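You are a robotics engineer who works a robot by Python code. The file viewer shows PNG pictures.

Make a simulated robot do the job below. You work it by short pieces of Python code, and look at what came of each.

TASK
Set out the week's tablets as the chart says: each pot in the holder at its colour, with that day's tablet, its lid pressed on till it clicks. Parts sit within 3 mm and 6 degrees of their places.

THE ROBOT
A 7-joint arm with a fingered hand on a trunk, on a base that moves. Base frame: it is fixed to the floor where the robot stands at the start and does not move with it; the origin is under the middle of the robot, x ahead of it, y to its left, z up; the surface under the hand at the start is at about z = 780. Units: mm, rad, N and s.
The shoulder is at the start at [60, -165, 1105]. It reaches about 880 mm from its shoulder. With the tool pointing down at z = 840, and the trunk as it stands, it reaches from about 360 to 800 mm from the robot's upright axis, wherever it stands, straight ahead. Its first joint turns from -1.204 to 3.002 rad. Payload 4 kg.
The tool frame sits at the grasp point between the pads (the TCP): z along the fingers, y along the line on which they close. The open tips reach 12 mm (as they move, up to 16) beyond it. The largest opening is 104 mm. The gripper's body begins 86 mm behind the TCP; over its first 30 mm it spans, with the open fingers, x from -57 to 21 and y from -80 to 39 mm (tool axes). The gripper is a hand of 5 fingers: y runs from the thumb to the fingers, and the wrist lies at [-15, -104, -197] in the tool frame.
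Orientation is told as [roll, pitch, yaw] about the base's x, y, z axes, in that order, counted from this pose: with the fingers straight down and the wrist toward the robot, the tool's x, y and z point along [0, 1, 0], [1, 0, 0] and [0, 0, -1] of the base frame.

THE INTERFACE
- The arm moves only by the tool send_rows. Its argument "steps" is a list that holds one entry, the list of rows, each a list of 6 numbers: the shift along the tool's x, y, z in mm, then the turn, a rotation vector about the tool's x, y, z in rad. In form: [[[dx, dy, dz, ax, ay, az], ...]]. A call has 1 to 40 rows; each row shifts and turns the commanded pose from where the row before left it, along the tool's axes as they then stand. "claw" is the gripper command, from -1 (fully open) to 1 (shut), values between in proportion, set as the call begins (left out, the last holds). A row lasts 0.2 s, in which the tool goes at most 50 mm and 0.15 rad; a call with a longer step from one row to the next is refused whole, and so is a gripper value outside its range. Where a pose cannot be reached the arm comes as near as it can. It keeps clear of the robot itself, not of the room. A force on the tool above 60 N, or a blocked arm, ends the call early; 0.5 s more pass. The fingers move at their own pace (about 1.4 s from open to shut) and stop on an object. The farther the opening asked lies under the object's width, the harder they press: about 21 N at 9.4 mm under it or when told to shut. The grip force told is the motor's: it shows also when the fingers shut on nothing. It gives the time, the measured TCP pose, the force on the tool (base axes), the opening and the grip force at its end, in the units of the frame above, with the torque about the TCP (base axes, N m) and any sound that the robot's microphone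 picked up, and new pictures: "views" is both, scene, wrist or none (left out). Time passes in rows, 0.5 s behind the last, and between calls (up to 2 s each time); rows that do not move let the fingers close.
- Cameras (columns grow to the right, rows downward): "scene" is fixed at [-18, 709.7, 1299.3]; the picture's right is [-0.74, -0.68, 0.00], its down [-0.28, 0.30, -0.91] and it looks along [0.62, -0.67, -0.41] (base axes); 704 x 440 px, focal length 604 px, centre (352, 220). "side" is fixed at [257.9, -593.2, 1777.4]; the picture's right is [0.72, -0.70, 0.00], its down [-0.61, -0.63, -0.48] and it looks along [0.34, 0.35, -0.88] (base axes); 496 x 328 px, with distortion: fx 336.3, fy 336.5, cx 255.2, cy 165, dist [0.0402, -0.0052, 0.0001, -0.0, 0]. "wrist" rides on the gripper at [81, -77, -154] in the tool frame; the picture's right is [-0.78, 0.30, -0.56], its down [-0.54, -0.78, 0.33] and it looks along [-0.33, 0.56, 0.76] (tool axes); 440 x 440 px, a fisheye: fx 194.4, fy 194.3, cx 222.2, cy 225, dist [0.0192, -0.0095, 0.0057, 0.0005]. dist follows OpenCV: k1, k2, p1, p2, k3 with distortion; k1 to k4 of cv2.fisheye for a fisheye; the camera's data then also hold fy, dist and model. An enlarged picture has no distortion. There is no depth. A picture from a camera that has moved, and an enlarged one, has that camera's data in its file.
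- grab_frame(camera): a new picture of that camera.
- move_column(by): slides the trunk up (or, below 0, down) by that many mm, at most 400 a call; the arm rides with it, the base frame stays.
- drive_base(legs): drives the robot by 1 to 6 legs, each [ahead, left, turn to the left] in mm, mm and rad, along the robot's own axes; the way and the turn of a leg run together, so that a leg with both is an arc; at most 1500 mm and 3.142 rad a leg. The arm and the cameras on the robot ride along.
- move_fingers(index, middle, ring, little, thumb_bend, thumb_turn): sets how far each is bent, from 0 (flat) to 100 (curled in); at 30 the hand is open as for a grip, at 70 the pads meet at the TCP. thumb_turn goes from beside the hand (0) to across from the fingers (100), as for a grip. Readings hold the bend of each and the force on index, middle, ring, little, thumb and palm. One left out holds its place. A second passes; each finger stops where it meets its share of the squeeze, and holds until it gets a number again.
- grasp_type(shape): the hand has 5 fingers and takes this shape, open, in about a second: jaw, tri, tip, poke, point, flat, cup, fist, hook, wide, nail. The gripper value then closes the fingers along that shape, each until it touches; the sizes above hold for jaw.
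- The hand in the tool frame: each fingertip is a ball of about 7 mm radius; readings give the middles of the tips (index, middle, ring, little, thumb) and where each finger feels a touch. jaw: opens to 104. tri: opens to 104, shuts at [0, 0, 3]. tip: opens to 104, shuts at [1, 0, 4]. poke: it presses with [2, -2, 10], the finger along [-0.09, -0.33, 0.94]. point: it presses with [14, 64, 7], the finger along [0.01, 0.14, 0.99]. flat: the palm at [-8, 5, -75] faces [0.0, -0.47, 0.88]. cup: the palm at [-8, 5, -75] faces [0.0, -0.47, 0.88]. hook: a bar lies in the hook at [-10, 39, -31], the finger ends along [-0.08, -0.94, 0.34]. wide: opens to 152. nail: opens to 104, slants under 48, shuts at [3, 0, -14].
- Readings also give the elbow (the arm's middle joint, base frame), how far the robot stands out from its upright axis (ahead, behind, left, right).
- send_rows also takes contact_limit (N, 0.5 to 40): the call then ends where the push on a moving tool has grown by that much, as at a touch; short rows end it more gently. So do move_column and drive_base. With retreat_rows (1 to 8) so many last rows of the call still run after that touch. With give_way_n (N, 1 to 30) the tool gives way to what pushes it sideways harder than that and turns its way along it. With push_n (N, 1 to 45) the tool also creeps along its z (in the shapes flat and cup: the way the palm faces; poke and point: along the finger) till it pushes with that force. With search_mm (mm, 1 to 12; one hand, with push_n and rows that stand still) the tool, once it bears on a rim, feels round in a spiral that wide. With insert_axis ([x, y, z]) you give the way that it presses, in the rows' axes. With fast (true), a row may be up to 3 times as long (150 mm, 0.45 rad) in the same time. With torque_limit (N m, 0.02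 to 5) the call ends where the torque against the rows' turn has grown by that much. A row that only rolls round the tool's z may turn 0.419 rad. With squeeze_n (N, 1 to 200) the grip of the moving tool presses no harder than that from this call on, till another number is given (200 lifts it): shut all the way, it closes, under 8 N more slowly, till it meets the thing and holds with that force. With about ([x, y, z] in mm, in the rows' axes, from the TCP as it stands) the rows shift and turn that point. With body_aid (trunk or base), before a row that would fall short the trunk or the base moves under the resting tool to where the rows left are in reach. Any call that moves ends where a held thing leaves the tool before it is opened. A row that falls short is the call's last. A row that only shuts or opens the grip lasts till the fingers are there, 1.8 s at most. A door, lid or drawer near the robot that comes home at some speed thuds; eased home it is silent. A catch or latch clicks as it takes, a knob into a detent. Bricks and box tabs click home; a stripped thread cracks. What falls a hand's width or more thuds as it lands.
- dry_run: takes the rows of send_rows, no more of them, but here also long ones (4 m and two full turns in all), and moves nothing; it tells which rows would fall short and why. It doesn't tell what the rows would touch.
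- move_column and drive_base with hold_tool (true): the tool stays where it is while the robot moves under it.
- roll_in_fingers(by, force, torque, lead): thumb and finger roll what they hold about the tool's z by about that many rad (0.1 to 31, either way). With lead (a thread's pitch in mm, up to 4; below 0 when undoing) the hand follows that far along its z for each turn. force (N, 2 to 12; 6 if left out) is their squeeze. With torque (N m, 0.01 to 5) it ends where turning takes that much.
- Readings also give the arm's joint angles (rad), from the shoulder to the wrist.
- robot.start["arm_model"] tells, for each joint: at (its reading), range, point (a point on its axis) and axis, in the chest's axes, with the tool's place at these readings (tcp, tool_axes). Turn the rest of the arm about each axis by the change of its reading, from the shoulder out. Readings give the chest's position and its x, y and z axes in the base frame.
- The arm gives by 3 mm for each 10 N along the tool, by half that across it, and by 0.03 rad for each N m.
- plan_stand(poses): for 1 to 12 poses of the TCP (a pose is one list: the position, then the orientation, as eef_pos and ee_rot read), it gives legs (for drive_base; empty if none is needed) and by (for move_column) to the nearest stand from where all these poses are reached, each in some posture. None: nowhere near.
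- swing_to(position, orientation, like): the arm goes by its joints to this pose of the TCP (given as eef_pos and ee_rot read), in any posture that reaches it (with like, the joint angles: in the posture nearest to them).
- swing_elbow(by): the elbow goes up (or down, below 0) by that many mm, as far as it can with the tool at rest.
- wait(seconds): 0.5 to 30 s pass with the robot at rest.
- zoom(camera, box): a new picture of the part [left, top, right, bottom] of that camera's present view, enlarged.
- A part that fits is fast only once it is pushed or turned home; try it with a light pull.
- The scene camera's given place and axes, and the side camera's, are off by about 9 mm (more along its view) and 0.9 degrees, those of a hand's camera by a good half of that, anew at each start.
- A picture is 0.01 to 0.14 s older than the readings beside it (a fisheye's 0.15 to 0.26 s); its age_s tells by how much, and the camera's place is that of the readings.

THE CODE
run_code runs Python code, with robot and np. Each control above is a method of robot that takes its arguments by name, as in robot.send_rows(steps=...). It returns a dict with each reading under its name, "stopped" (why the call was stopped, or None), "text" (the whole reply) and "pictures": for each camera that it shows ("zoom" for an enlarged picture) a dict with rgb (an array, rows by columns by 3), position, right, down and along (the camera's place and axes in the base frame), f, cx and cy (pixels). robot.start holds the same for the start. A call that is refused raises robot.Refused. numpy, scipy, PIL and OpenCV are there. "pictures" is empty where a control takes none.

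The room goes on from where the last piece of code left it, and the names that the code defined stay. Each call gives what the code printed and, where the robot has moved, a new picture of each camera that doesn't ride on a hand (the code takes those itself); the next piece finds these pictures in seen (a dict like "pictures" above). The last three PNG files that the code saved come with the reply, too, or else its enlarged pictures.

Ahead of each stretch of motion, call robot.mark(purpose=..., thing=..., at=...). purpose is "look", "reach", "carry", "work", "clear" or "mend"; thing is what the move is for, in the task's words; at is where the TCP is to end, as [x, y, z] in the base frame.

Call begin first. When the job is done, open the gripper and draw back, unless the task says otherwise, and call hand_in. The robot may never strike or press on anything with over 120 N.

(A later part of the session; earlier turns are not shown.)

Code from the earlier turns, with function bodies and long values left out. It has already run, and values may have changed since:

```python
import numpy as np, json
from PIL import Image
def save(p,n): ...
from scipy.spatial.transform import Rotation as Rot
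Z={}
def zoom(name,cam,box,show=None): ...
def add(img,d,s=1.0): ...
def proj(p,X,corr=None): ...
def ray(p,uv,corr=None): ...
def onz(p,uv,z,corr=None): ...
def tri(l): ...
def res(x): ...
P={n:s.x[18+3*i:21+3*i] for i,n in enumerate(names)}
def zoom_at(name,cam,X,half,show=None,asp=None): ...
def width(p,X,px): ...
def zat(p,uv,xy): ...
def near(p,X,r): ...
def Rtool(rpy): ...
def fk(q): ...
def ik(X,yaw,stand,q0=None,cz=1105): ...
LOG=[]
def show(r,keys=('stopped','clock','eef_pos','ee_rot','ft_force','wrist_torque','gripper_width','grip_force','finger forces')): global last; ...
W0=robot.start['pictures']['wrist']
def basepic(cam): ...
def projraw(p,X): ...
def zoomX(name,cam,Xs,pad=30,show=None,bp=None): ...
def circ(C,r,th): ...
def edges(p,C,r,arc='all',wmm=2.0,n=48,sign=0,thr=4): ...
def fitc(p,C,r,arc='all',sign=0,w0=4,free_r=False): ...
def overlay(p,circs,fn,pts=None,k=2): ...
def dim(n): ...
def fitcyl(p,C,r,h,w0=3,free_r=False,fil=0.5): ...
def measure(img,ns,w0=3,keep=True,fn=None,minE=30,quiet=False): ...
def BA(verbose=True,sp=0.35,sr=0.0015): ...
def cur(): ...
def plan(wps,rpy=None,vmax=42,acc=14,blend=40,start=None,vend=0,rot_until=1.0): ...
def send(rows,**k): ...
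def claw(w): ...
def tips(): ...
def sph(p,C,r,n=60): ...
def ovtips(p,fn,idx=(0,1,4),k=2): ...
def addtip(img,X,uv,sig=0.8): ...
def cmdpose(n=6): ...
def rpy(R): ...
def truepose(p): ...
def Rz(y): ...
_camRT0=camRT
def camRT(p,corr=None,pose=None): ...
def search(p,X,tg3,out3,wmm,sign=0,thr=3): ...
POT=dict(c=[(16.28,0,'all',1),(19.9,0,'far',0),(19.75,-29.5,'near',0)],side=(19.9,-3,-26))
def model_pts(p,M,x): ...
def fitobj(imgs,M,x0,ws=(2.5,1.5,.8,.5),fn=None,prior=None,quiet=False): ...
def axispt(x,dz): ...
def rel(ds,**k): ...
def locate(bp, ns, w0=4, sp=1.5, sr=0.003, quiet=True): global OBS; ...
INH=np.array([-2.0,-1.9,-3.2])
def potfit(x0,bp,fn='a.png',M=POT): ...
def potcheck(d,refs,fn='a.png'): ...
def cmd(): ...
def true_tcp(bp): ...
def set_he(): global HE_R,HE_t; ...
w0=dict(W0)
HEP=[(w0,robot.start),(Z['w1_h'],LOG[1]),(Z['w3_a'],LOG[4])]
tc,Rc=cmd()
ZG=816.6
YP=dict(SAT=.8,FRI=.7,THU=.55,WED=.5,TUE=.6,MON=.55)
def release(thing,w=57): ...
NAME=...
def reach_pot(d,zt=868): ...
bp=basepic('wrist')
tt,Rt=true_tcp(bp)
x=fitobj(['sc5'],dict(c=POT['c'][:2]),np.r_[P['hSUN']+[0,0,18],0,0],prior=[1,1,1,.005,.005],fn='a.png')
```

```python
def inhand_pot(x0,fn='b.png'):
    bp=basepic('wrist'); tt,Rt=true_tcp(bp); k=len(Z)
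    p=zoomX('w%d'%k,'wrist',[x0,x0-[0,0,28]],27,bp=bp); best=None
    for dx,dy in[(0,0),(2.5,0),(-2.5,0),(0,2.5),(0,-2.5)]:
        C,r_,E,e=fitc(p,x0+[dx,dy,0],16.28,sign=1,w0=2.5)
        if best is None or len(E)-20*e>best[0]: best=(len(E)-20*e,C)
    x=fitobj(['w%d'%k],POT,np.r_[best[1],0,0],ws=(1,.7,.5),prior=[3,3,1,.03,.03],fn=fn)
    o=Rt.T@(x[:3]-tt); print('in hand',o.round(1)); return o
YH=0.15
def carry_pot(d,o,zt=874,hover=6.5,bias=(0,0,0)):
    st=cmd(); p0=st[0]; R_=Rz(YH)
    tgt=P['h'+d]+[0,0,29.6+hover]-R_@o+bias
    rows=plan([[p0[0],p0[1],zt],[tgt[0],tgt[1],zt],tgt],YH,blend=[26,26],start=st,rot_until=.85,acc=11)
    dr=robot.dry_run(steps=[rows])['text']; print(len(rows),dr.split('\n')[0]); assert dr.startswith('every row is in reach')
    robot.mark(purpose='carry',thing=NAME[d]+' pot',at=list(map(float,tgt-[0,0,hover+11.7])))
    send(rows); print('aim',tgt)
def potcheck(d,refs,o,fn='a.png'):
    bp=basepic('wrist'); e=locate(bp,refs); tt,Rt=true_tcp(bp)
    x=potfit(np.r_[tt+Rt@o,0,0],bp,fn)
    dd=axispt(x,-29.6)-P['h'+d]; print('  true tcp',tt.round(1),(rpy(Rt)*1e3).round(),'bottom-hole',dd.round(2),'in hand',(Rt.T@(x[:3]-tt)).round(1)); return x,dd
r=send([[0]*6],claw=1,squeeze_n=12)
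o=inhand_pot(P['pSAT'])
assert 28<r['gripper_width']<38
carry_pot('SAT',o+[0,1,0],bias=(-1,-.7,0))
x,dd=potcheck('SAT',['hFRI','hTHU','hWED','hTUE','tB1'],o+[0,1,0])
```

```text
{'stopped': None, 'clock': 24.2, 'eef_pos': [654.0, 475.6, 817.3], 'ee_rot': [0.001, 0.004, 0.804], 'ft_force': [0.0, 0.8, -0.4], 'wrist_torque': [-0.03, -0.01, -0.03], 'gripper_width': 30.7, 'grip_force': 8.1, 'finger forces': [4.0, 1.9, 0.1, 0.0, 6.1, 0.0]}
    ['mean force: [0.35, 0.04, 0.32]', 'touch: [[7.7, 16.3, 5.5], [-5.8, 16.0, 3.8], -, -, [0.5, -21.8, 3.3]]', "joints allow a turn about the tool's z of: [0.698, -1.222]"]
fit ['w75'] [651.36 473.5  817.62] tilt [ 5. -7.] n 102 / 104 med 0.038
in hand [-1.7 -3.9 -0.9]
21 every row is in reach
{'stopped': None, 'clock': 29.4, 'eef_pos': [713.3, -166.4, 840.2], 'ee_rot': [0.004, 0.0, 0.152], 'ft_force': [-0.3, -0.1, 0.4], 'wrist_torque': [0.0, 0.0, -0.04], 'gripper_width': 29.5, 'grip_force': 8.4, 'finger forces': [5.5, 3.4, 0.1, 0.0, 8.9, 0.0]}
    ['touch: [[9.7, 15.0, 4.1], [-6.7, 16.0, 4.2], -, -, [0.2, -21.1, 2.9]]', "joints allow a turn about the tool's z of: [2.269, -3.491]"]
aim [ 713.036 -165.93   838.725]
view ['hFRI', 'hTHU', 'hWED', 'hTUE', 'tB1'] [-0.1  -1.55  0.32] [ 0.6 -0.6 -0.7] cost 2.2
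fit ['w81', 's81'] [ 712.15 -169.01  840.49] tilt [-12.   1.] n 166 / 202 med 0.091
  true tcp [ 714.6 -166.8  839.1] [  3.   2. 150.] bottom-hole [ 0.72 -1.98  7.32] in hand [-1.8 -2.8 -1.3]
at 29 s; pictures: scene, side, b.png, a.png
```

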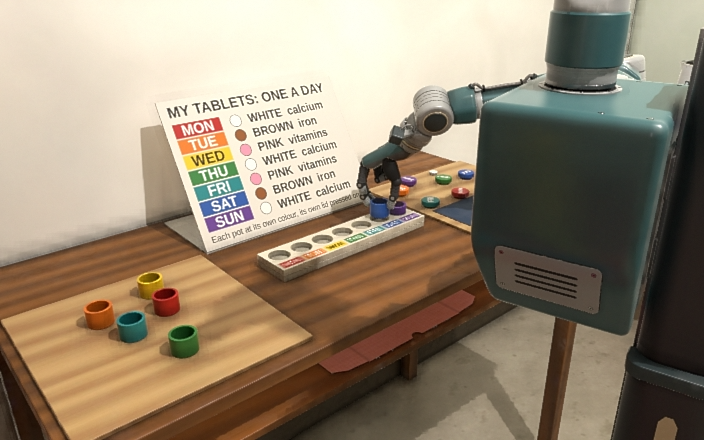

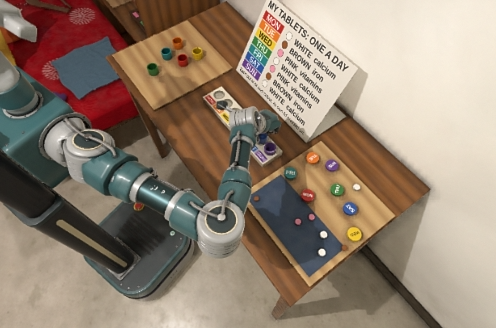

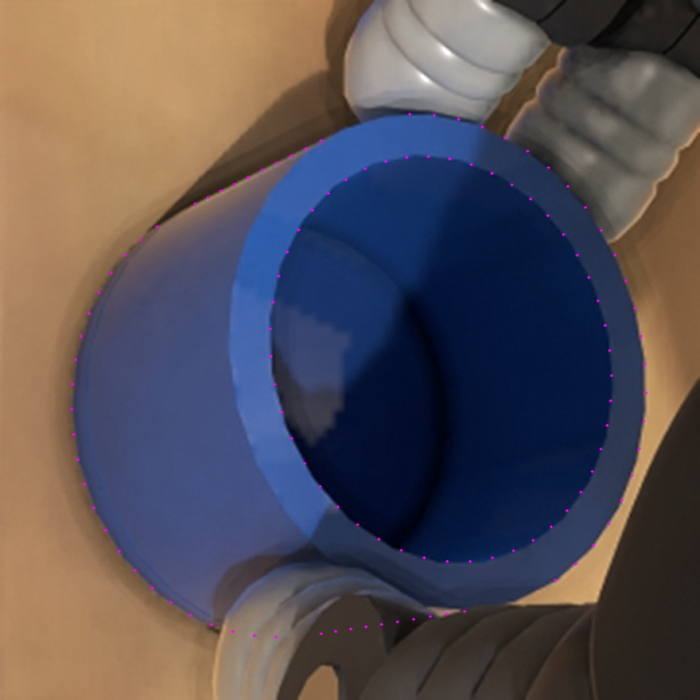

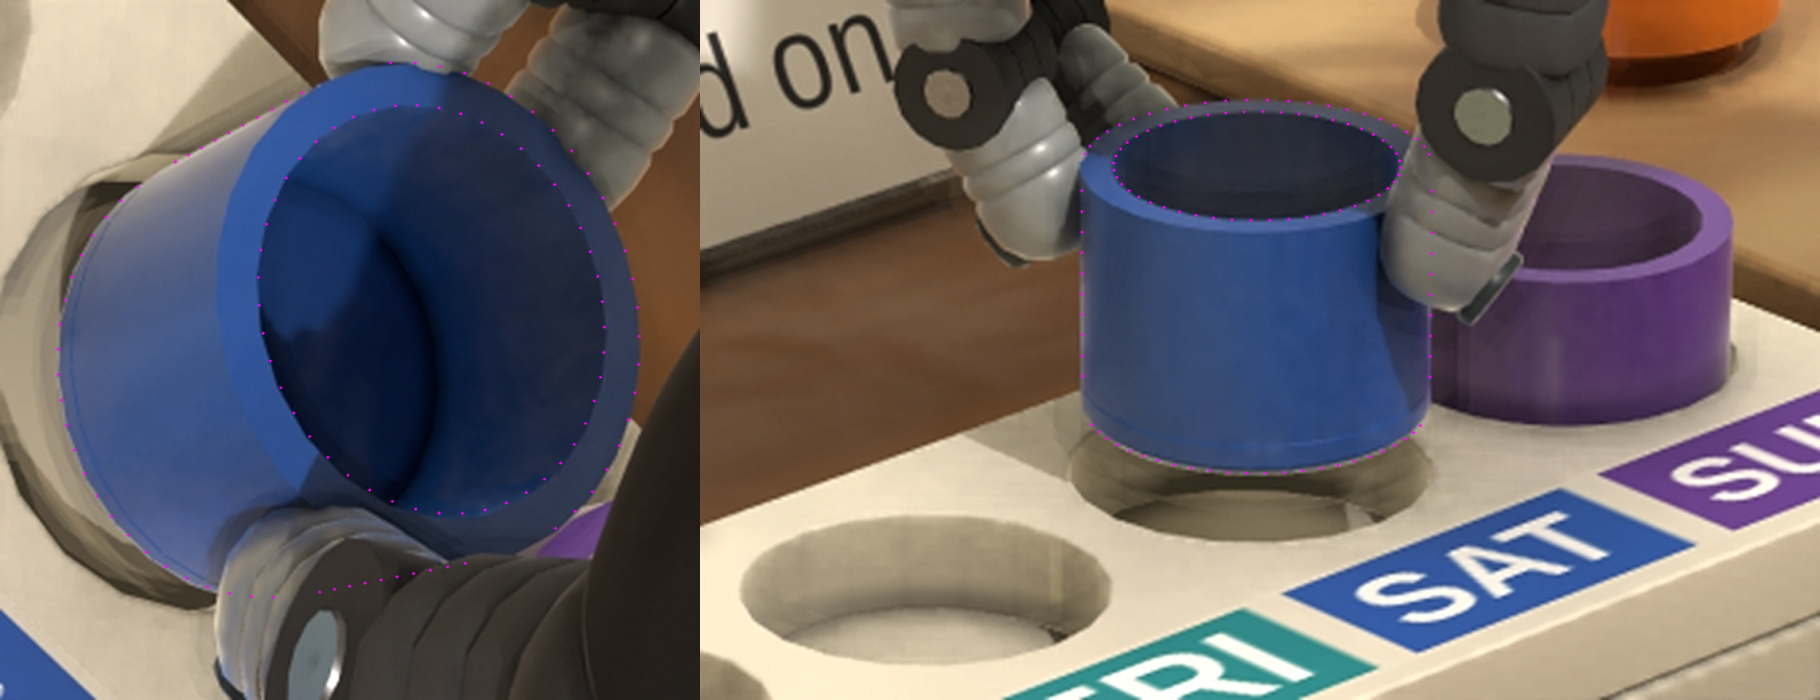

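```python
def insert_pot(dd,depth=11.7):
    h=dd[2]; a=max(h-2.5,1)
    ds=[[-dd[0]*.75,-dd[1]*.75,-a*.5],[-dd[0]*.25,-dd[1]*.25,-a*.5],[0,0,-(h-a)-.5],[0,0,-4],[0,0,-4],[0,0,-2.5],[0,0,-1.5],[0,0,-1]]
    z0=last['eef_pos'][2]; r=rel(ds,contact_limit=4); print('went down',round(z0-r['eef_pos'][2],1),'of',round(h+depth,1)); return r
def seated(d,fn='a.png'):
    k=len(Z); zoomX('s%d'%k,'scene',[P['h'+d],P['h'+d]+[0,0,20]],40)
    x=fitobj(['s%d'%k],dict(c=POT['c'][:2]),np.r_[P['h'+d]+[0,0,18],0,0],prior=[1,1,2,.005,.005],fn=fn); print(d,'pot top - hole',(x[:3]-P['h'+d]).round(2)); return x[:3]-P['h'+d]
r=insert_pot(dd); s_=seated('SAT')
```

```text
{'stopped': "stopped in row 8: the force on the tool changed by as much as was asked; the commanded pose now lies on the row's line, as far along as the tool got", 'clock': 31.8, 'eef_pos': [713.5, -163.5, 820.8], 'ee_rot': [0.004, 0.002, 0.152], 'ft_force': [-0.8, -1.1, 0.1], 'wrist_torque': [0.0, 0.03, 0.03], 'gripper_width': 28.9, 'grip_force': 12.1, 'finger forces': [7.1, 4.3, 0.0, 0.1, 12.2, 0.0]}
    ['touch: [[7.7, 16.5, 3.3], [-7.5, 16.1, 3.8], -, -, [0.1, -21.0, 3.1]]', "joints allow a turn about the tool's z of: [2.269, -3.491]"]
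went down 19.4 of 19.0
fit ['s83'] [ 711.53 -166.49  821.68] tilt [-7. -1.] n 68 / 71 med 0.037
SAT pot top - hole [ 0.14  0.89 18.12]
at 32 s; pictures: scene, side, a.png
```

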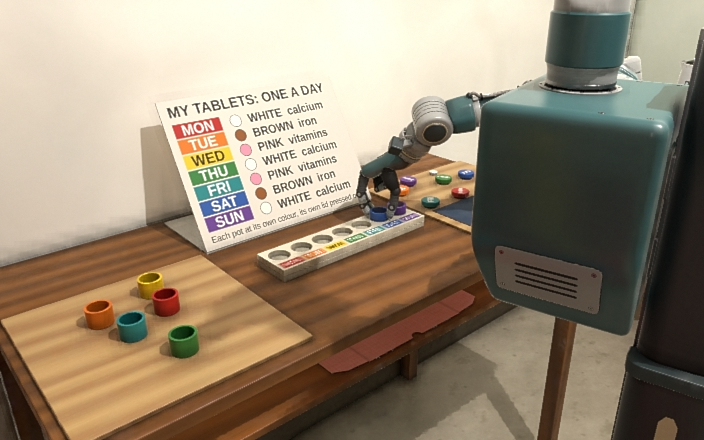

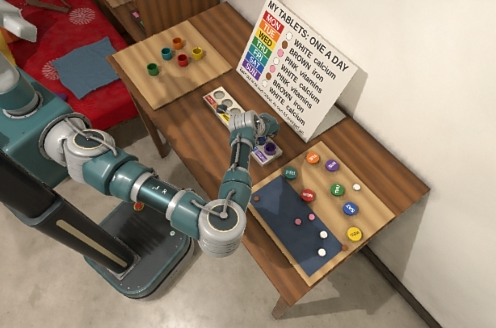

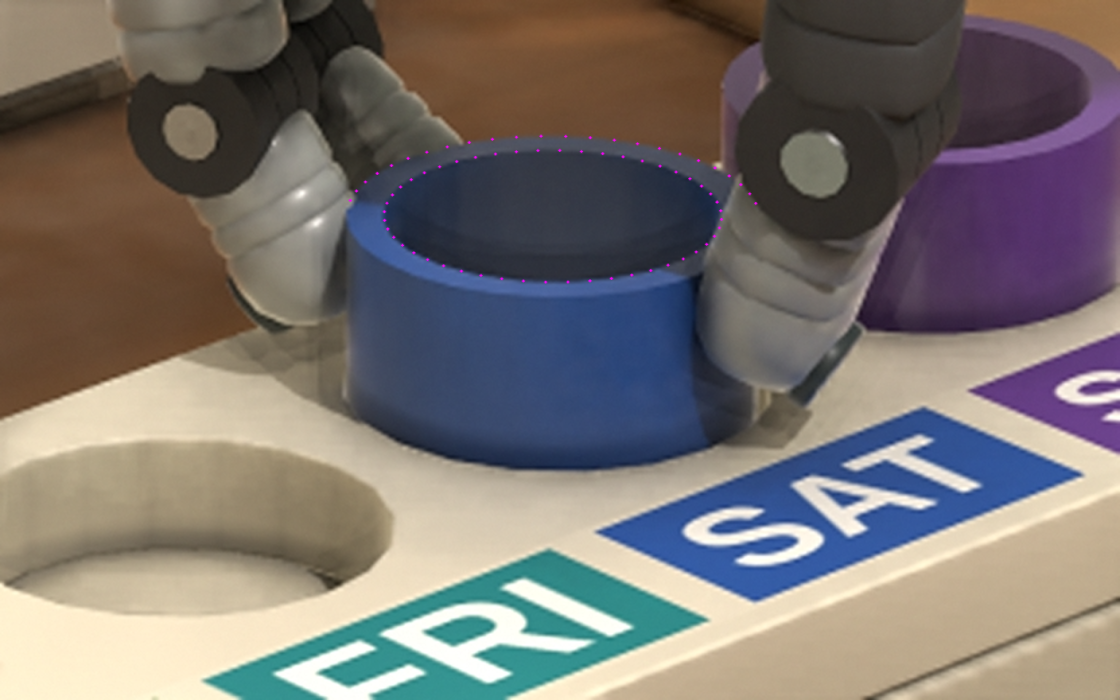

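```python
ZG=816.0; YP['FRI']=.85
def reach_pot(d,zt=868,bias=(0.5,-2,0)):
    st=cmd(); p0=st[0]; tgt=np.r_[(P['p'+d]-Rz(YP[d])@[-0.5,-1.0,0])[:2],ZG]+bias
    rows=plan([[p0[0],p0[1],zt],[tgt[0],tgt[1],zt],tgt],YP[d],blend=[32,32],start=st,rot_until=.85,acc=11)
    dr=robot.dry_run(steps=[rows])['text']; print(len(rows),dr.split('\n')[0]); assert dr.startswith('every row is in reach')
    robot.mark(purpose='reach',thing=NAME[d]+' pot',at=list(map(float,tgt)))
    r=send(rows); print('aim',tgt); assert not r['stopped']
def fetch_pot(d,others,refs):
    reach_pot(d)
    bp=basepic('wrist'); e=locate(bp,['p'+d]+others); tt,Rt=true_tcp(bp); oo=Rt.T@(P['p'+d]-tt); print('true',tt,rpy(Rt)*1e3,'pot in hand',oo)
    assert abs(oo[0])<4.5 and abs(oo[1]+1)<5 and -4<oo[2]<0.5
    r=send([[0]*6],claw=1,squeeze_n=12)
    assert 28<r['gripper_width']<38
    o=inhand_pot(P['p'+d])+[0,1,0]
    carry_pot(d,o,bias=(-1.7,.5,0))
    return potcheck(d,refs,o)
release('blue Saturday pot')
x,dd=fetch_pot('FRI',['pTHU','pMON'],['hTHU','hWED','hTUE','hMON','tB1'])
```

```text
{'stopped': None, 'clock': 33.5, 'eef_pos': [714.2, -164.0, 821.2], 'ee_rot': [0.004, 0.0, 0.152], 'ft_force': [0.4, 0.7, 0.2], 'wrist_torque': [-0.05, 0.01, 0.02], 'gripper_width': 58.4, 'grip_force': 0.0, 'finger forces': [0.0, 0.0, 0.0, 0.1, 0.0, 0.0]}
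    ['mean force: [0.01, -0.47, 0.36]', "joints allow a turn about the tool's z of: [2.269, -3.491]"]
18 every row is in reach
{'stopped': None, 'clock': 37.6, 'eef_pos': [727.5, 378.3, 815.7], 'ee_rot': [0.002, -0.002, 0.853], 'ft_force': [-0.2, -0.1, -0.2], 'wrist_torque': [-0.01, -0.01, -0.02], 'gripper_width': 58.4, 'grip_force': 0.0, 'finger forces': [0.1, 0.0, 0.1, 0.0, 0.0, 0.0]}
    ["joints allow a turn about the tool's z of: [1.571, -1.396]"]
aim [727.57  377.935 816.   ]
view ['pFRI', 'pTHU', 'pMON'] [-1.31  0.56  0.73] [ 0.3 -1.1 -0.1] cost 3.9
true [726.936 379.428 816.057] [ -0.734  -3.889 853.02 ] pot in hand [-0.266 -0.525 -1.788]
{'stopped': None, 'clock': 39.1, 'eef_pos': [727.7, 378.3, 816.0], 'ee_rot': [0.002, -0.002, 0.853], 'ft_force': [0.3, -0.2, 0.1], 'wrist_torque': [0.0, 0.0, 0.03], 'gripper_width': 31.0, 'grip_force': 8.2, 'finger forces': [4.1, 3.7, 0.0, 0.0, 7.7, 0.1]}
    ['mean force: [0.1, 0.01, 0.16]', 'touch: [[7.2, 15.4, 4.0], [-6.8, 14.1, 3.8], -, -, [1.6, -22.6, 3.2]]', "joints allow a turn about the tool's z of: [1.571, -1.396]"]
fit ['w87'] [724.77 376.   817.79] tilt [  1. -19.] n 106 / 109 med 0.058
in hand [ 0.8 -4.4 -2.2]
17 every row is in reach
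{'stopped': None, 'clock': 42.9, 'eef_pos': [720.7, -118.0, 838.7], 'ee_rot': [0.002, 0.003, 0.155], 'ft_force': [0.5, 0.2, 0.7], 'wrist_torque': [-0.01, -0.01, 0.01], 'gripper_width': 29.8, 'grip_force': 11.9, 'finger forces': [5.6, 5.3, 0.0, 0.1, 10.7, 0.0]}
    ['touch: [[7.6, 16.3, 4.2], [-7.0, 15.0, 3.8], -, -, [1.5, -21.4, 2.7]]', "joints allow a turn about the tool's z of: [2.269, -3.491]"]
aim [ 718.827 -117.477  837.424]
view ['hTHU', 'hWED', 'hTUE', 'hMON', 'tB1'] [-0.9  -0.14  1.5 ] [0.7 0.8 0.2] cost 2.9
fit ['w93', 's93'] [ 717.06 -117.04  842.39] tilt [ -6. -19.] n 109 / 123 med 0.063
  true tcp [ 720.3 -117.4  840.3] [  2.   2. 152.] bottom-hole [0.54 0.47 9.23] in hand [ 0.9 -3.2 -2. ]
at 43 s; pictures: scene, side, b.png, a.png
```

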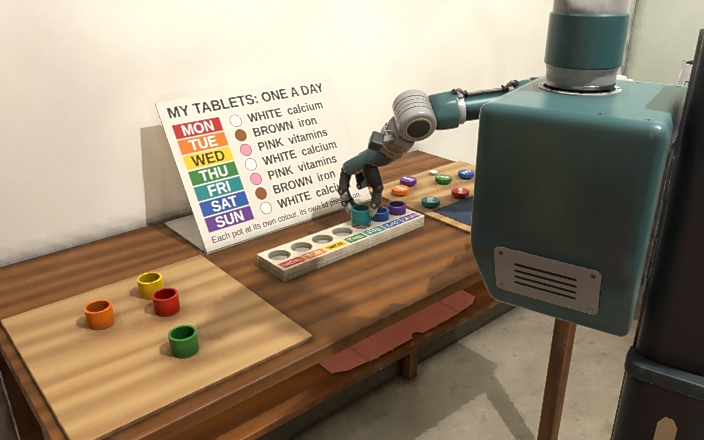

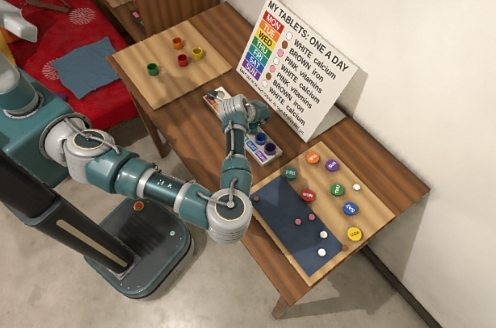

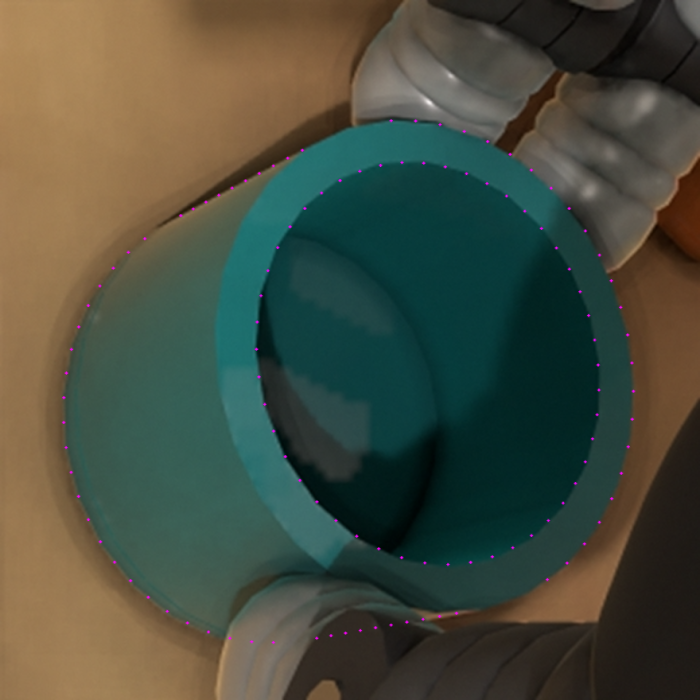

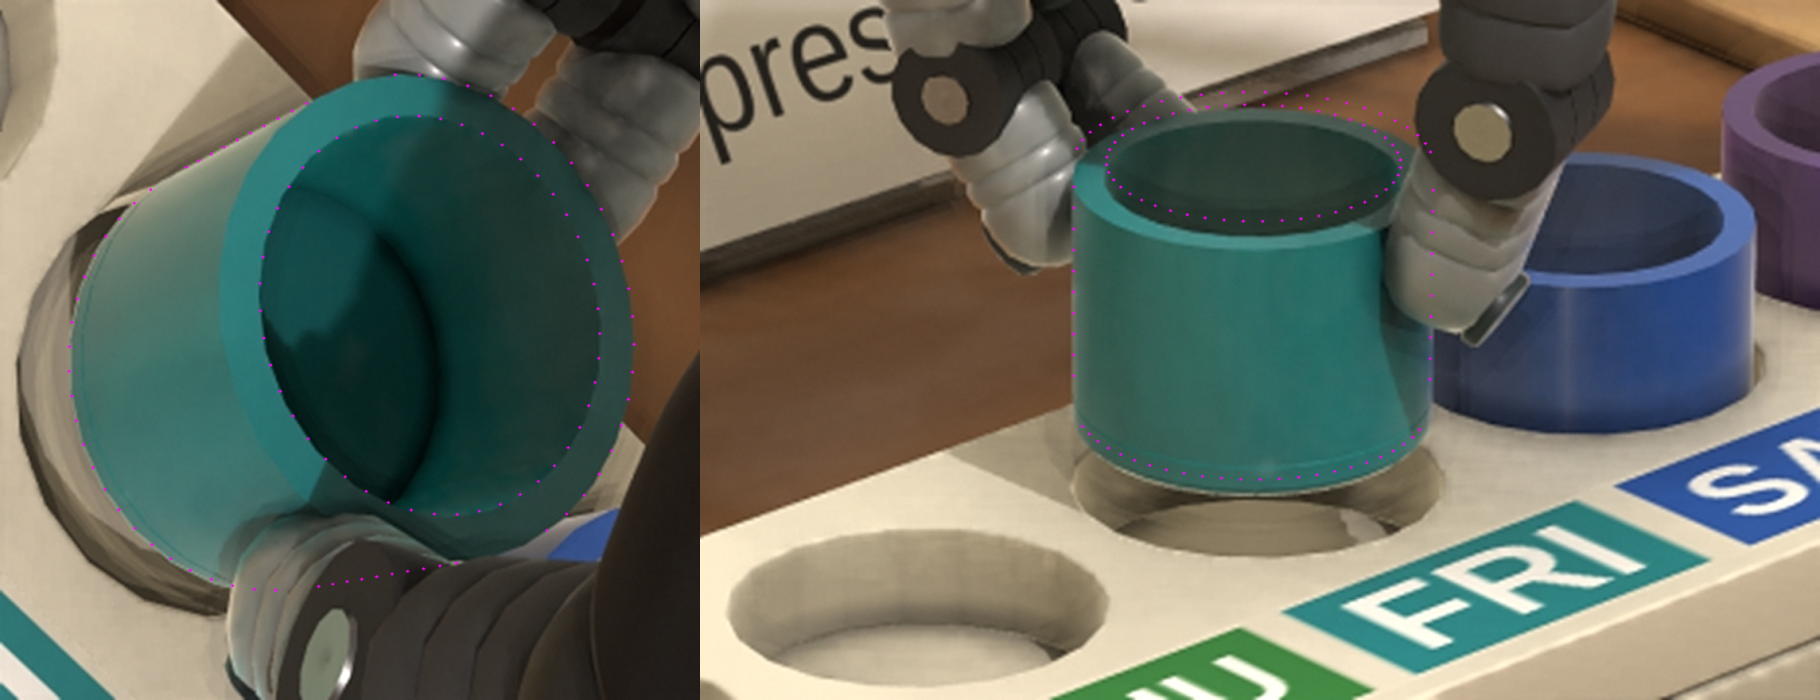

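```python
x,dd=potcheck('FRI',['hTHU','hWED','hTUE','hMON','tB1'],np.array([.9,-3.2,-2]))
```

```text
view ['hTHU', 'hWED', 'hTUE', 'hMON', 'tB1'] [-0.9  -0.14  1.51] [0.6 0.8 0.2] cost 2.8
fit ['w100', 's100'] [ 716.57 -116.82  843.29] tilt [ -5. -12.] n 100 / 132 med 0.073
  true tcp [ 720.3 -117.4  840.4] [  2.   2. 152.] bottom-hole [-0.15  0.71 10.12] in hand [ 1.2 -3.6 -2.9]
at 43 s; pictures: a.png
```

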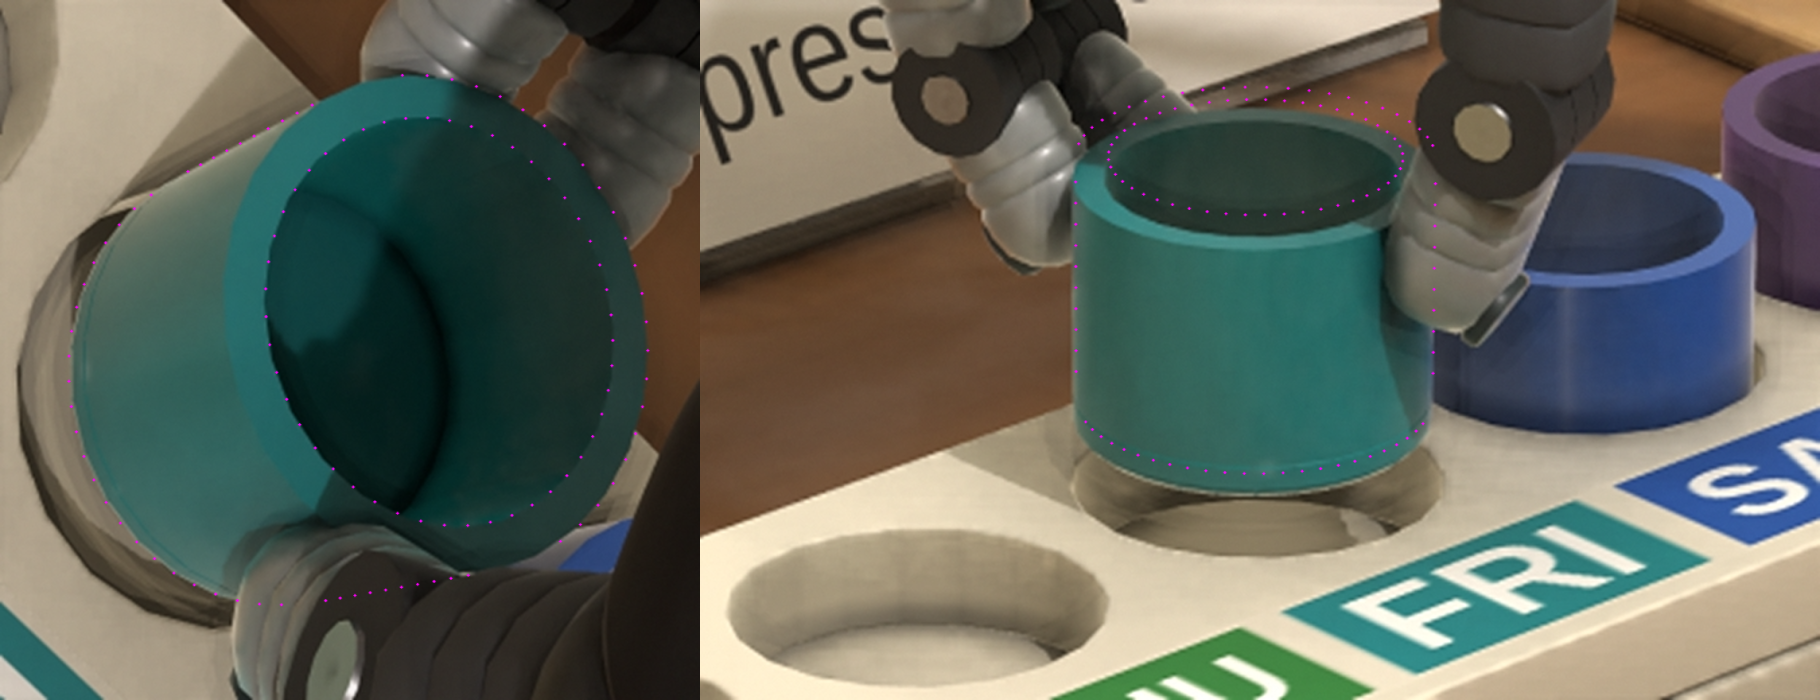

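```python
show(robot.wait(seconds=0.5))
x,dd=potcheck('FRI',['hTHU','hWED','hTUE','hMON','tB1'],np.array([.9,-3.2,-2]))
```

```text
{'stopped': None, 'clock': 43.4, 'eef_pos': [720.6, -118.0, 839.1], 'ee_rot': [0.001, 0.002, 0.152], 'ft_force': [0.4, 0.4, -0.3], 'wrist_torque': [0.0, -0.04, 0.02], 'gripper_width': 29.8, 'grip_force': 12.3, 'finger forces': [5.7, 5.2, 0.0, 0.0, 10.5, 0.1]}
    ['mean force: [0.03, 0.46, -0.04]', 'touch: [[7.1, 15.9, 4.3], [-7.3, 15.2, 3.8], -, -, [1.0, -21.0, 3.0]]']
view ['hTHU', 'hWED', 'hTUE', 'hMON'] [-0.49 -0.3  -1.13] [1.3 0.6 1.3] cost 2.2
fit ['w107', 's107'] [ 717.11 -116.84  840.8 ] tilt [ -7. -13.] n 162 / 192 med 0.05
  true tcp [ 720.7 -117.4  838.1] [  3.   1. 152.] bottom-hole [0.4  0.66 7.64] in hand [ 1.1 -3.5 -2.7]
at 43 s; pictures: scene, side, a.png
```

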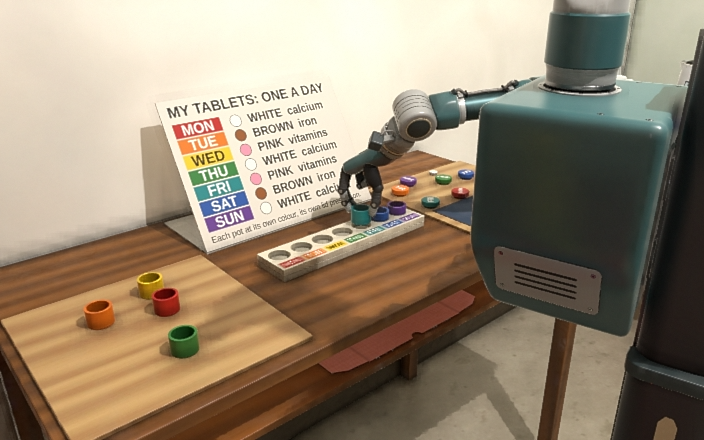

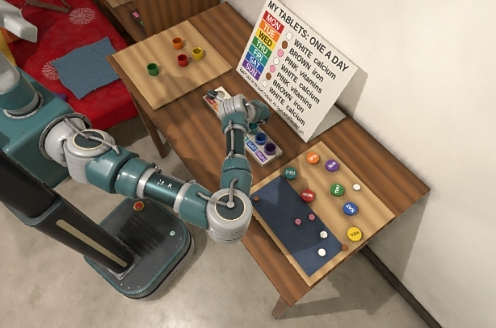

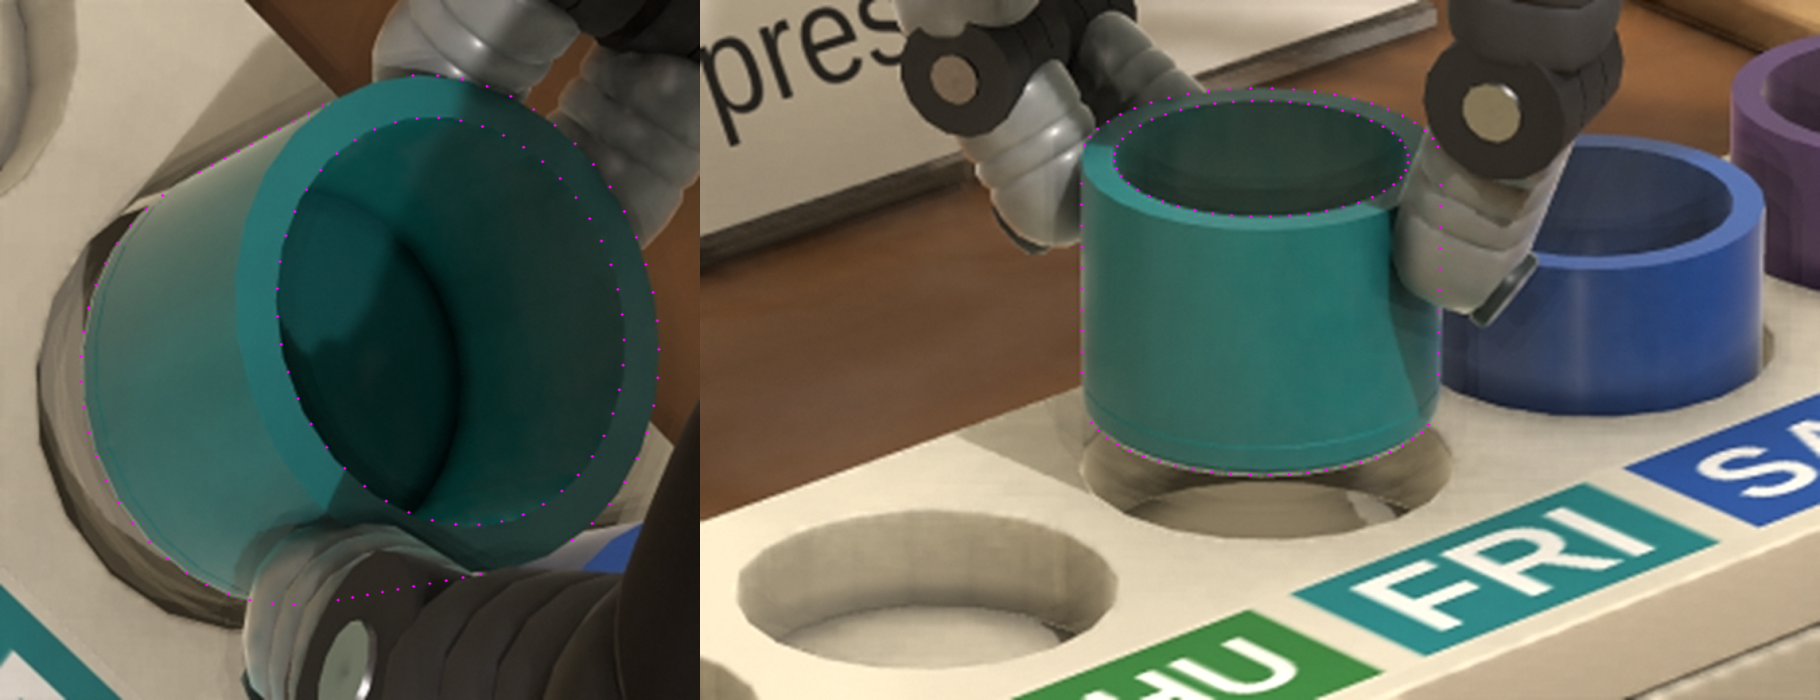

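```python
r=insert_pot(dd+[0,.4,0]); s_=seated('FRI','c.png')
assert s_[2]<19
def carry_pot(d,o,zt=874,hover=5.5,bias=(0,0,0)):
    st=cmd(); p0=st[0]; R_=Rz(YH)
    tgt=P['h'+d]+[0,0,29.6+hover]-R_@o+bias
    rows=plan([[p0[0],p0[1],zt],[tgt[0],tgt[1],zt],tgt],YH,blend=[26,26],start=st,rot_until=.85,acc=11)+[[0]*6]
    dr=robot.dry_run(steps=[rows])['text']; print(len(rows),dr.split('\n')[0]); assert dr.startswith('every row is in reach')
    robot.mark(purpose='carry',thing=NAME[d]+' pot',at=list(map(float,tgt-[0,0,hover+11.7])))
    send(rows); print('aim',tgt)
release('teal Friday pot')
x,dd=fetch_pot('THU',['pMON','pTUE','pWED'],['hWED','hTUE','hMON','tB1'])
```

```text
{'stopped': "stopped in row 8: the force on the tool changed by as much as was asked; the commanded pose now lies on the row's line, as far along as the tool got", 'clock': 45.8, 'eef_pos': [719.9, -118.4, 820.6], 'ee_rot': [0.001, 0.002, 0.152], 'ft_force': [-0.2, 0.3, -0.5], 'wrist_torque': [0.01, -0.01, 0.01], 'gripper_width': 29.8, 'grip_force': 12.3, 'finger forces': [6.0, 5.6, 0.1, 0.0, 11.2, 0.1]}
    ['touch: [[7.5, 16.0, 3.6], [-6.7, 15.1, 2.5], -, -, [1.1, -20.9, 3.5]]', "joints allow a turn about the tool's z of: [2.269, -3.491]"]
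went down 18.5 of 19.3
fit ['s109'] [ 716.44 -117.76  821.94] tilt [-6. -6.] n 66 / 68 med 0.037
FRI pot top - hole [-0.64 -0.06 18.38]
{'stopped': None, 'clock': 47.3, 'eef_pos': [719.8, -118.3, 820.3], 'ee_rot': [0.001, 0.002, 0.152], 'ft_force': [-0.1, -0.4, -0.3], 'wrist_torque': [0.0, 0.01, -0.01], 'gripper_width': 57.2, 'grip_force': 0.1, 'finger forces': [0.0, 0.0, 0.0, 0.0, 0.0, 0.1]}
    ['mean force: [-0.31, -0.12, 0.21]', "joints allow a turn about the tool's z of: [2.269, -3.491]"]
17 every row is in reach
{'stopped': None, 'clock': 51.1, 'eef_pos': [639.6, 348.4, 816.4], 'ee_rot': [0.001, 0.003, 0.548], 'ft_force': [0.7, 0.6, 0.4], 'wrist_torque': [-0.03, 0.02, 0.0], 'gripper_width': 57.3, 'grip_force': 0.0, 'finger forces': [0.0, 0.1, 0.0, 0.0, 0.0, 0.0]}
    ["joints allow a turn about the tool's z of: [1.92, -2.793]"]
aim [639.782 348.059 816.   ]
view ['pTHU', 'pTUE'] [-1.28  0.45  0.03] [ 1.1 -2.2  0.7] cost 1.6
true [639.14  349.655 816.396] [  0.709  -0.679 549.53 ] pot in hand [-0.229 -0.667 -1.447]
{'stopped': None, 'clock': 52.6, 'eef_pos': [639.5, 348.4, 816.5], 'ee_rot': [0.003, 0.003, 0.548], 'ft_force': [-0.2, 0.8, 0.5], 'wrist_torque': [0.0, -0.02, 0.03], 'gripper_width': 33.4, 'grip_force': 12.5, 'finger forces': [4.5, 3.1, 0.1, 0.0, 7.5, 0.0]}
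    ['mean force: [0.01, 0.24, 0.21]', 'touch: [[7.4, 17.1, 4.1], [-8.4, 16.1, 3.4], -, -, [-1.2, -20.8, 3.3]]', "joints allow a turn about the tool's z of: [1.92, -2.793]"]
fit ['w114'] [637.15 346.46 817.91] tilt [5. 3.] n 98 / 102 med 0.046
in hand [-0.6 -3.6 -1.6]
17 every row is in reach
{'stopped': None, 'clock': 56.3, 'eef_pos': [723.6, -67.5, 836.9], 'ee_rot': [-0.002, 0.002, 0.151], 'ft_force': [-0.4, -0.2, -0.1], 'wrist_torque': [0.0, -0.02, 0.02], 'gripper_width': 32.1, 'grip_force': 12.2, 'finger forces': [6.1, 5.5, 0.1, 0.0, 11.5, 0.1]}
    ['touch: [[7.3, 16.2, 4.0], [-8.9, 16.6, 3.5], -, -, [-0.1, -20.9, 2.6]]', "joints allow a turn about the tool's z of: [2.094, -3.665]"]
aim [723.606 -66.466 837.071]
view ['hWED', 'hTUE', 'hMON'] [-0.31  0.45 -0.35] [1.4 0.2 0.7] cost 1.8
fit ['w119', 's119'] [722.28 -67.15 839.01] tilt [4. 6.] n 166 / 191 med 0.11
  true tcp [724.5 -66.  837.4] [  1.   1. 151.] bottom-hole [-0.68  0.91  5.86] in hand [-0.8 -2.3 -1.6]
at 56 s; pictures: scene, side, c.png, b.png, a.png
```

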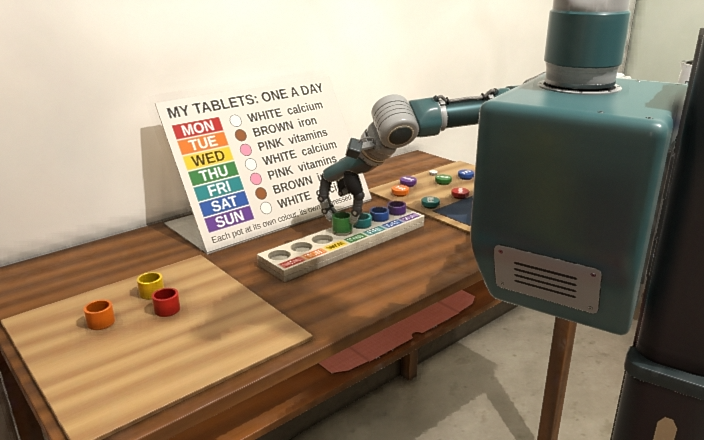

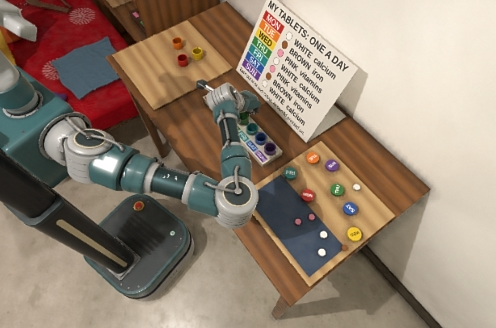

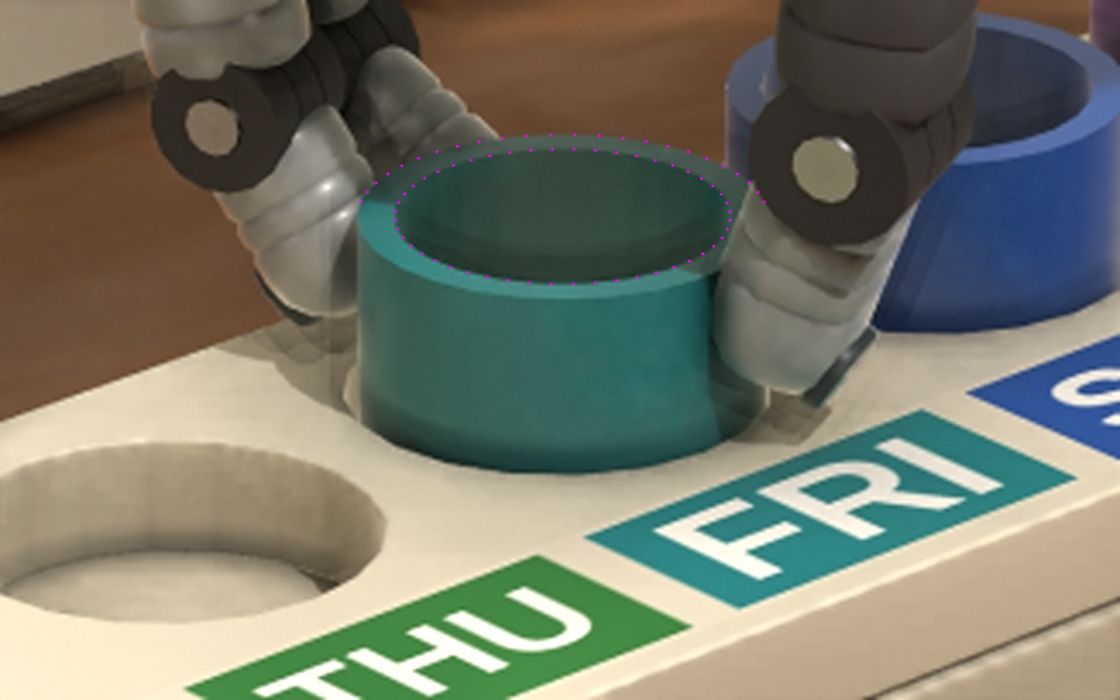

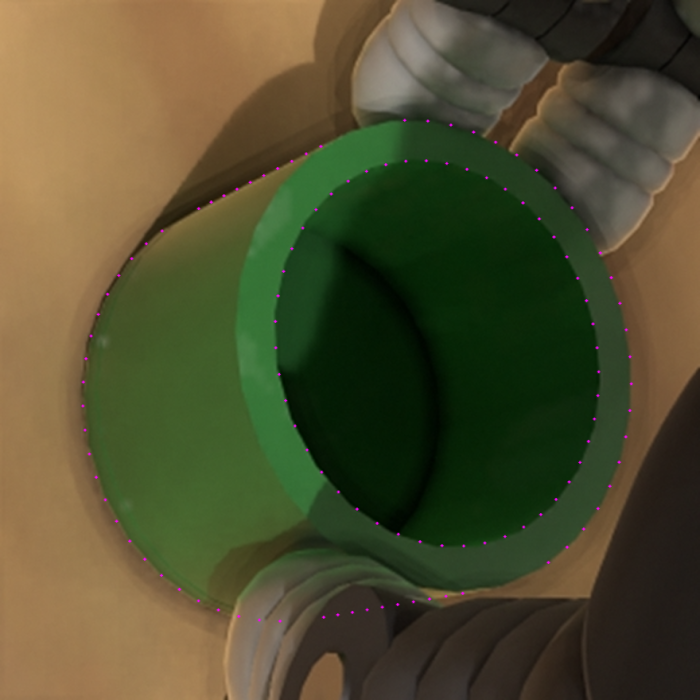

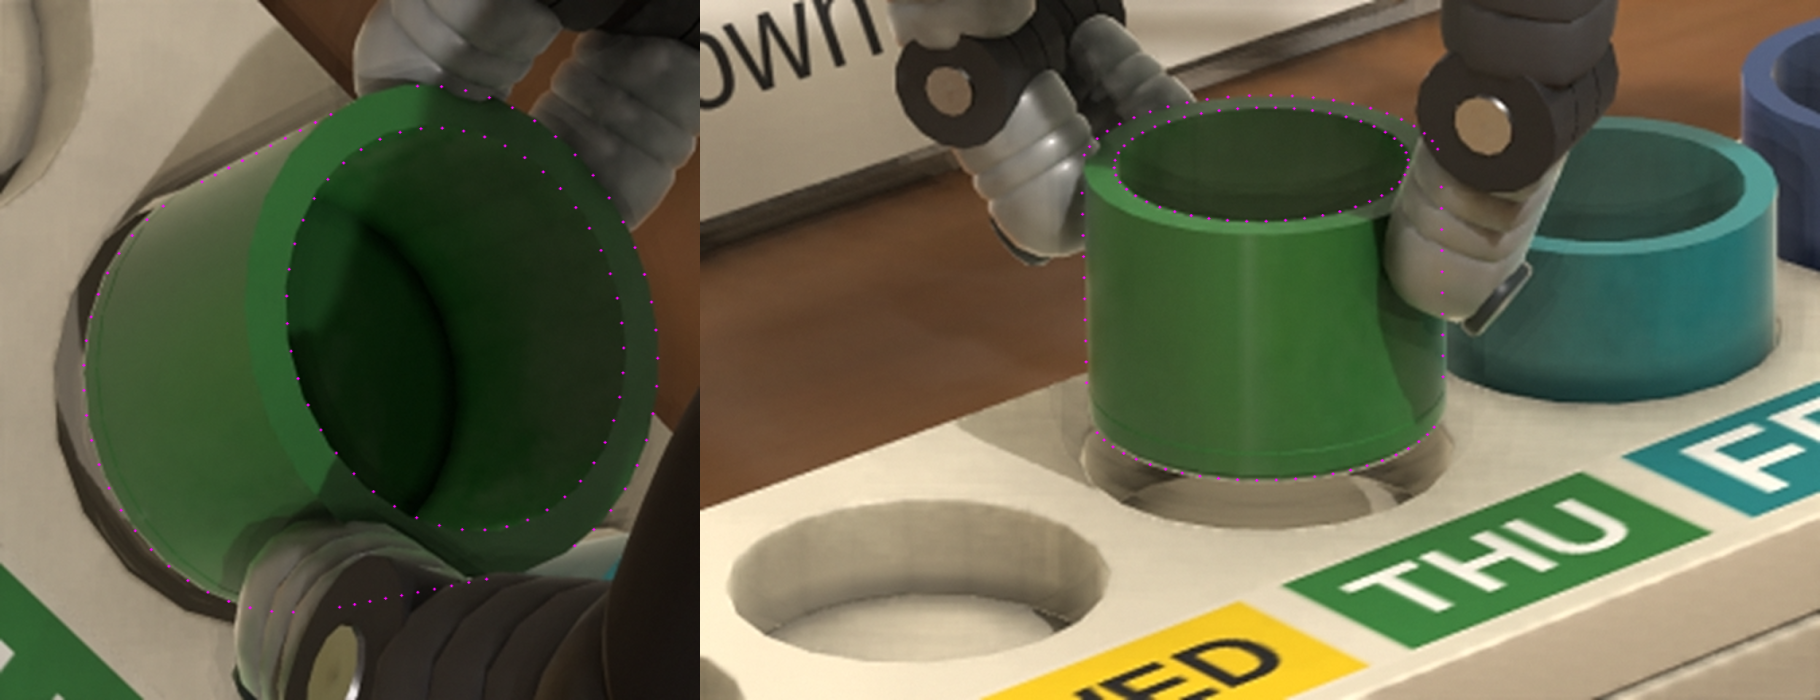

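```python
r=insert_pot(dd+[0,.3,0]); s_=seated('THU','c.png')
assert s_[2]<19
release('green Thursday pot')
YP['WED']=.55
x,dd=fetch_pot('WED',['pMON','pTUE'],['hTUE','hMON'])
```

```text
{'stopped': None, 'clock': 58.1, 'eef_pos': [726.3, -68.0, 820.0], 'ee_rot': [-0.002, 0.0, 0.151], 'ft_force': [-1.0, 0.3, 4.4], 'wrist_torque': [0.02, 0.0, -0.01], 'gripper_width': 30.9, 'grip_force': 11.8, 'finger forces': [6.3, 6.0, 0.1, 0.0, 12.1, 0.0]}
    ['touch: [[6.4, 17.0, 4.4], [-8.5, 15.3, 3.8], -, -, [0.0, -21.0, 3.7]]', "joints allow a turn about the tool's z of: [2.094, -3.665]"]
went down 16.9 of 17.6
fit ['s121'] [722.52 -68.04 822.07] tilt [-4. -1.] n 58 / 64 med 0.038
THU pot top - hole [-0.25 -0.1  18.53]
{'stopped': None, 'clock': 59.8, 'eef_pos': [724.2, -68.7, 819.3], 'ee_rot': [-0.002, 0.002, 0.151], 'ft_force': [0.0, 0.2, 0.6], 'wrist_torque': [0.0, -0.02, 0.05], 'gripper_width': 57.2, 'grip_force': 0.1, 'finger forces': [0.1, 0.0, 0.0, 0.0, 0.0, 0.0]}
    ['mean force: [0.18, -0.14, 1.1]', "joints allow a turn about the tool's z of: [2.094, -3.665]"]
14 every row is in reach
{'stopped': None, 'clock': 63.1, 'eef_pos': [817.1, 292.8, 815.2], 'ee_rot': [0.007, 0.001, 0.549], 'ft_force': [-0.8, -0.8, 0.5], 'wrist_torque': [0.03, -0.03, -0.04], 'gripper_width': 57.2, 'grip_force': 0.0, 'finger forces': [0.1, 0.0, 0.0, 0.0, 0.0, 0.0]}
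    ["joints allow a turn about the tool's z of: [1.571, -1.222]"]
aim [816.682 294.707 816.   ]
view ['pWED', 'pMON', 'pTUE'] [-0.5   0.83  1.14] [ 1.7 -0.6  0.9] cost 4.4
true [816.72  295.924 816.326] [  3.396  -3.625 550.412] pot in hand [ 0.454 -1.044 -1.472]
{'stopped': None, 'clock': 64.6, 'eef_pos': [817.2, 292.6, 815.6], 'ee_rot': [0.007, 0.001, 0.549], 'ft_force': [-0.2, -0.7, -0.5], 'wrist_torque': [0.0, -0.01, 0.03], 'gripper_width': 32.1, 'grip_force': 8.4, 'finger forces': [4.6, 2.2, 0.1, 0.1, 6.5, 0.0]}
    ['mean force: [0.08, 0.1, 0.25]', 'touch: [[7.0, 16.7, 4.2], [-6.1, 15.4, 4.6], -, -, [-0.3, -21.7, 2.7]]', "joints allow a turn about the tool's z of: [1.571, -1.222]"]
fit ['w125'] [813.43 293.04 817.85] tilt [ 11. -14.] n 101 / 104 med 0.044
in hand [ 0.7 -4.  -2.3]
14 every row is in reach
{'stopped': None, 'clock': 67.8, 'eef_pos': [730.2, -17.0, 836.7], 'ee_rot': [0.002, 0.003, 0.155], 'ft_force': [-0.7, 0.2, -0.6], 'wrist_torque': [-0.04, 0.0, -0.02], 'gripper_width': 30.9, 'grip_force': 12.1, 'finger forces': [7.6, 5.0, 0.0, 0.1, 11.5, 0.1]}
    ['touch: [[7.0, 17.3, 4.4], [-6.2, 15.6, 2.8], -, -, [-1.0, -21.3, 2.2]]', "joints allow a turn about the tool's z of: [2.094, -3.665]"]
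aim [729.821 -17.986 836.357]
view ['hTUE', 'hMON'] [-0.44 -0.49  1.12] [-0.6 -0.   0.9] cost 1.3
fit ['w128', 's128'] [727.   -16.82 839.29] tilt [-24.   2.] n 187 / 201 med 0.062
  true tcp [729.9 -16.9 836.7] [  1.   4. 154.] bottom-hole [-1.51  0.7   6.16] in hand [ 0.6 -2.8 -2.6]
at 68 s; pictures: scene, side, c.png, b.png, a.png
```

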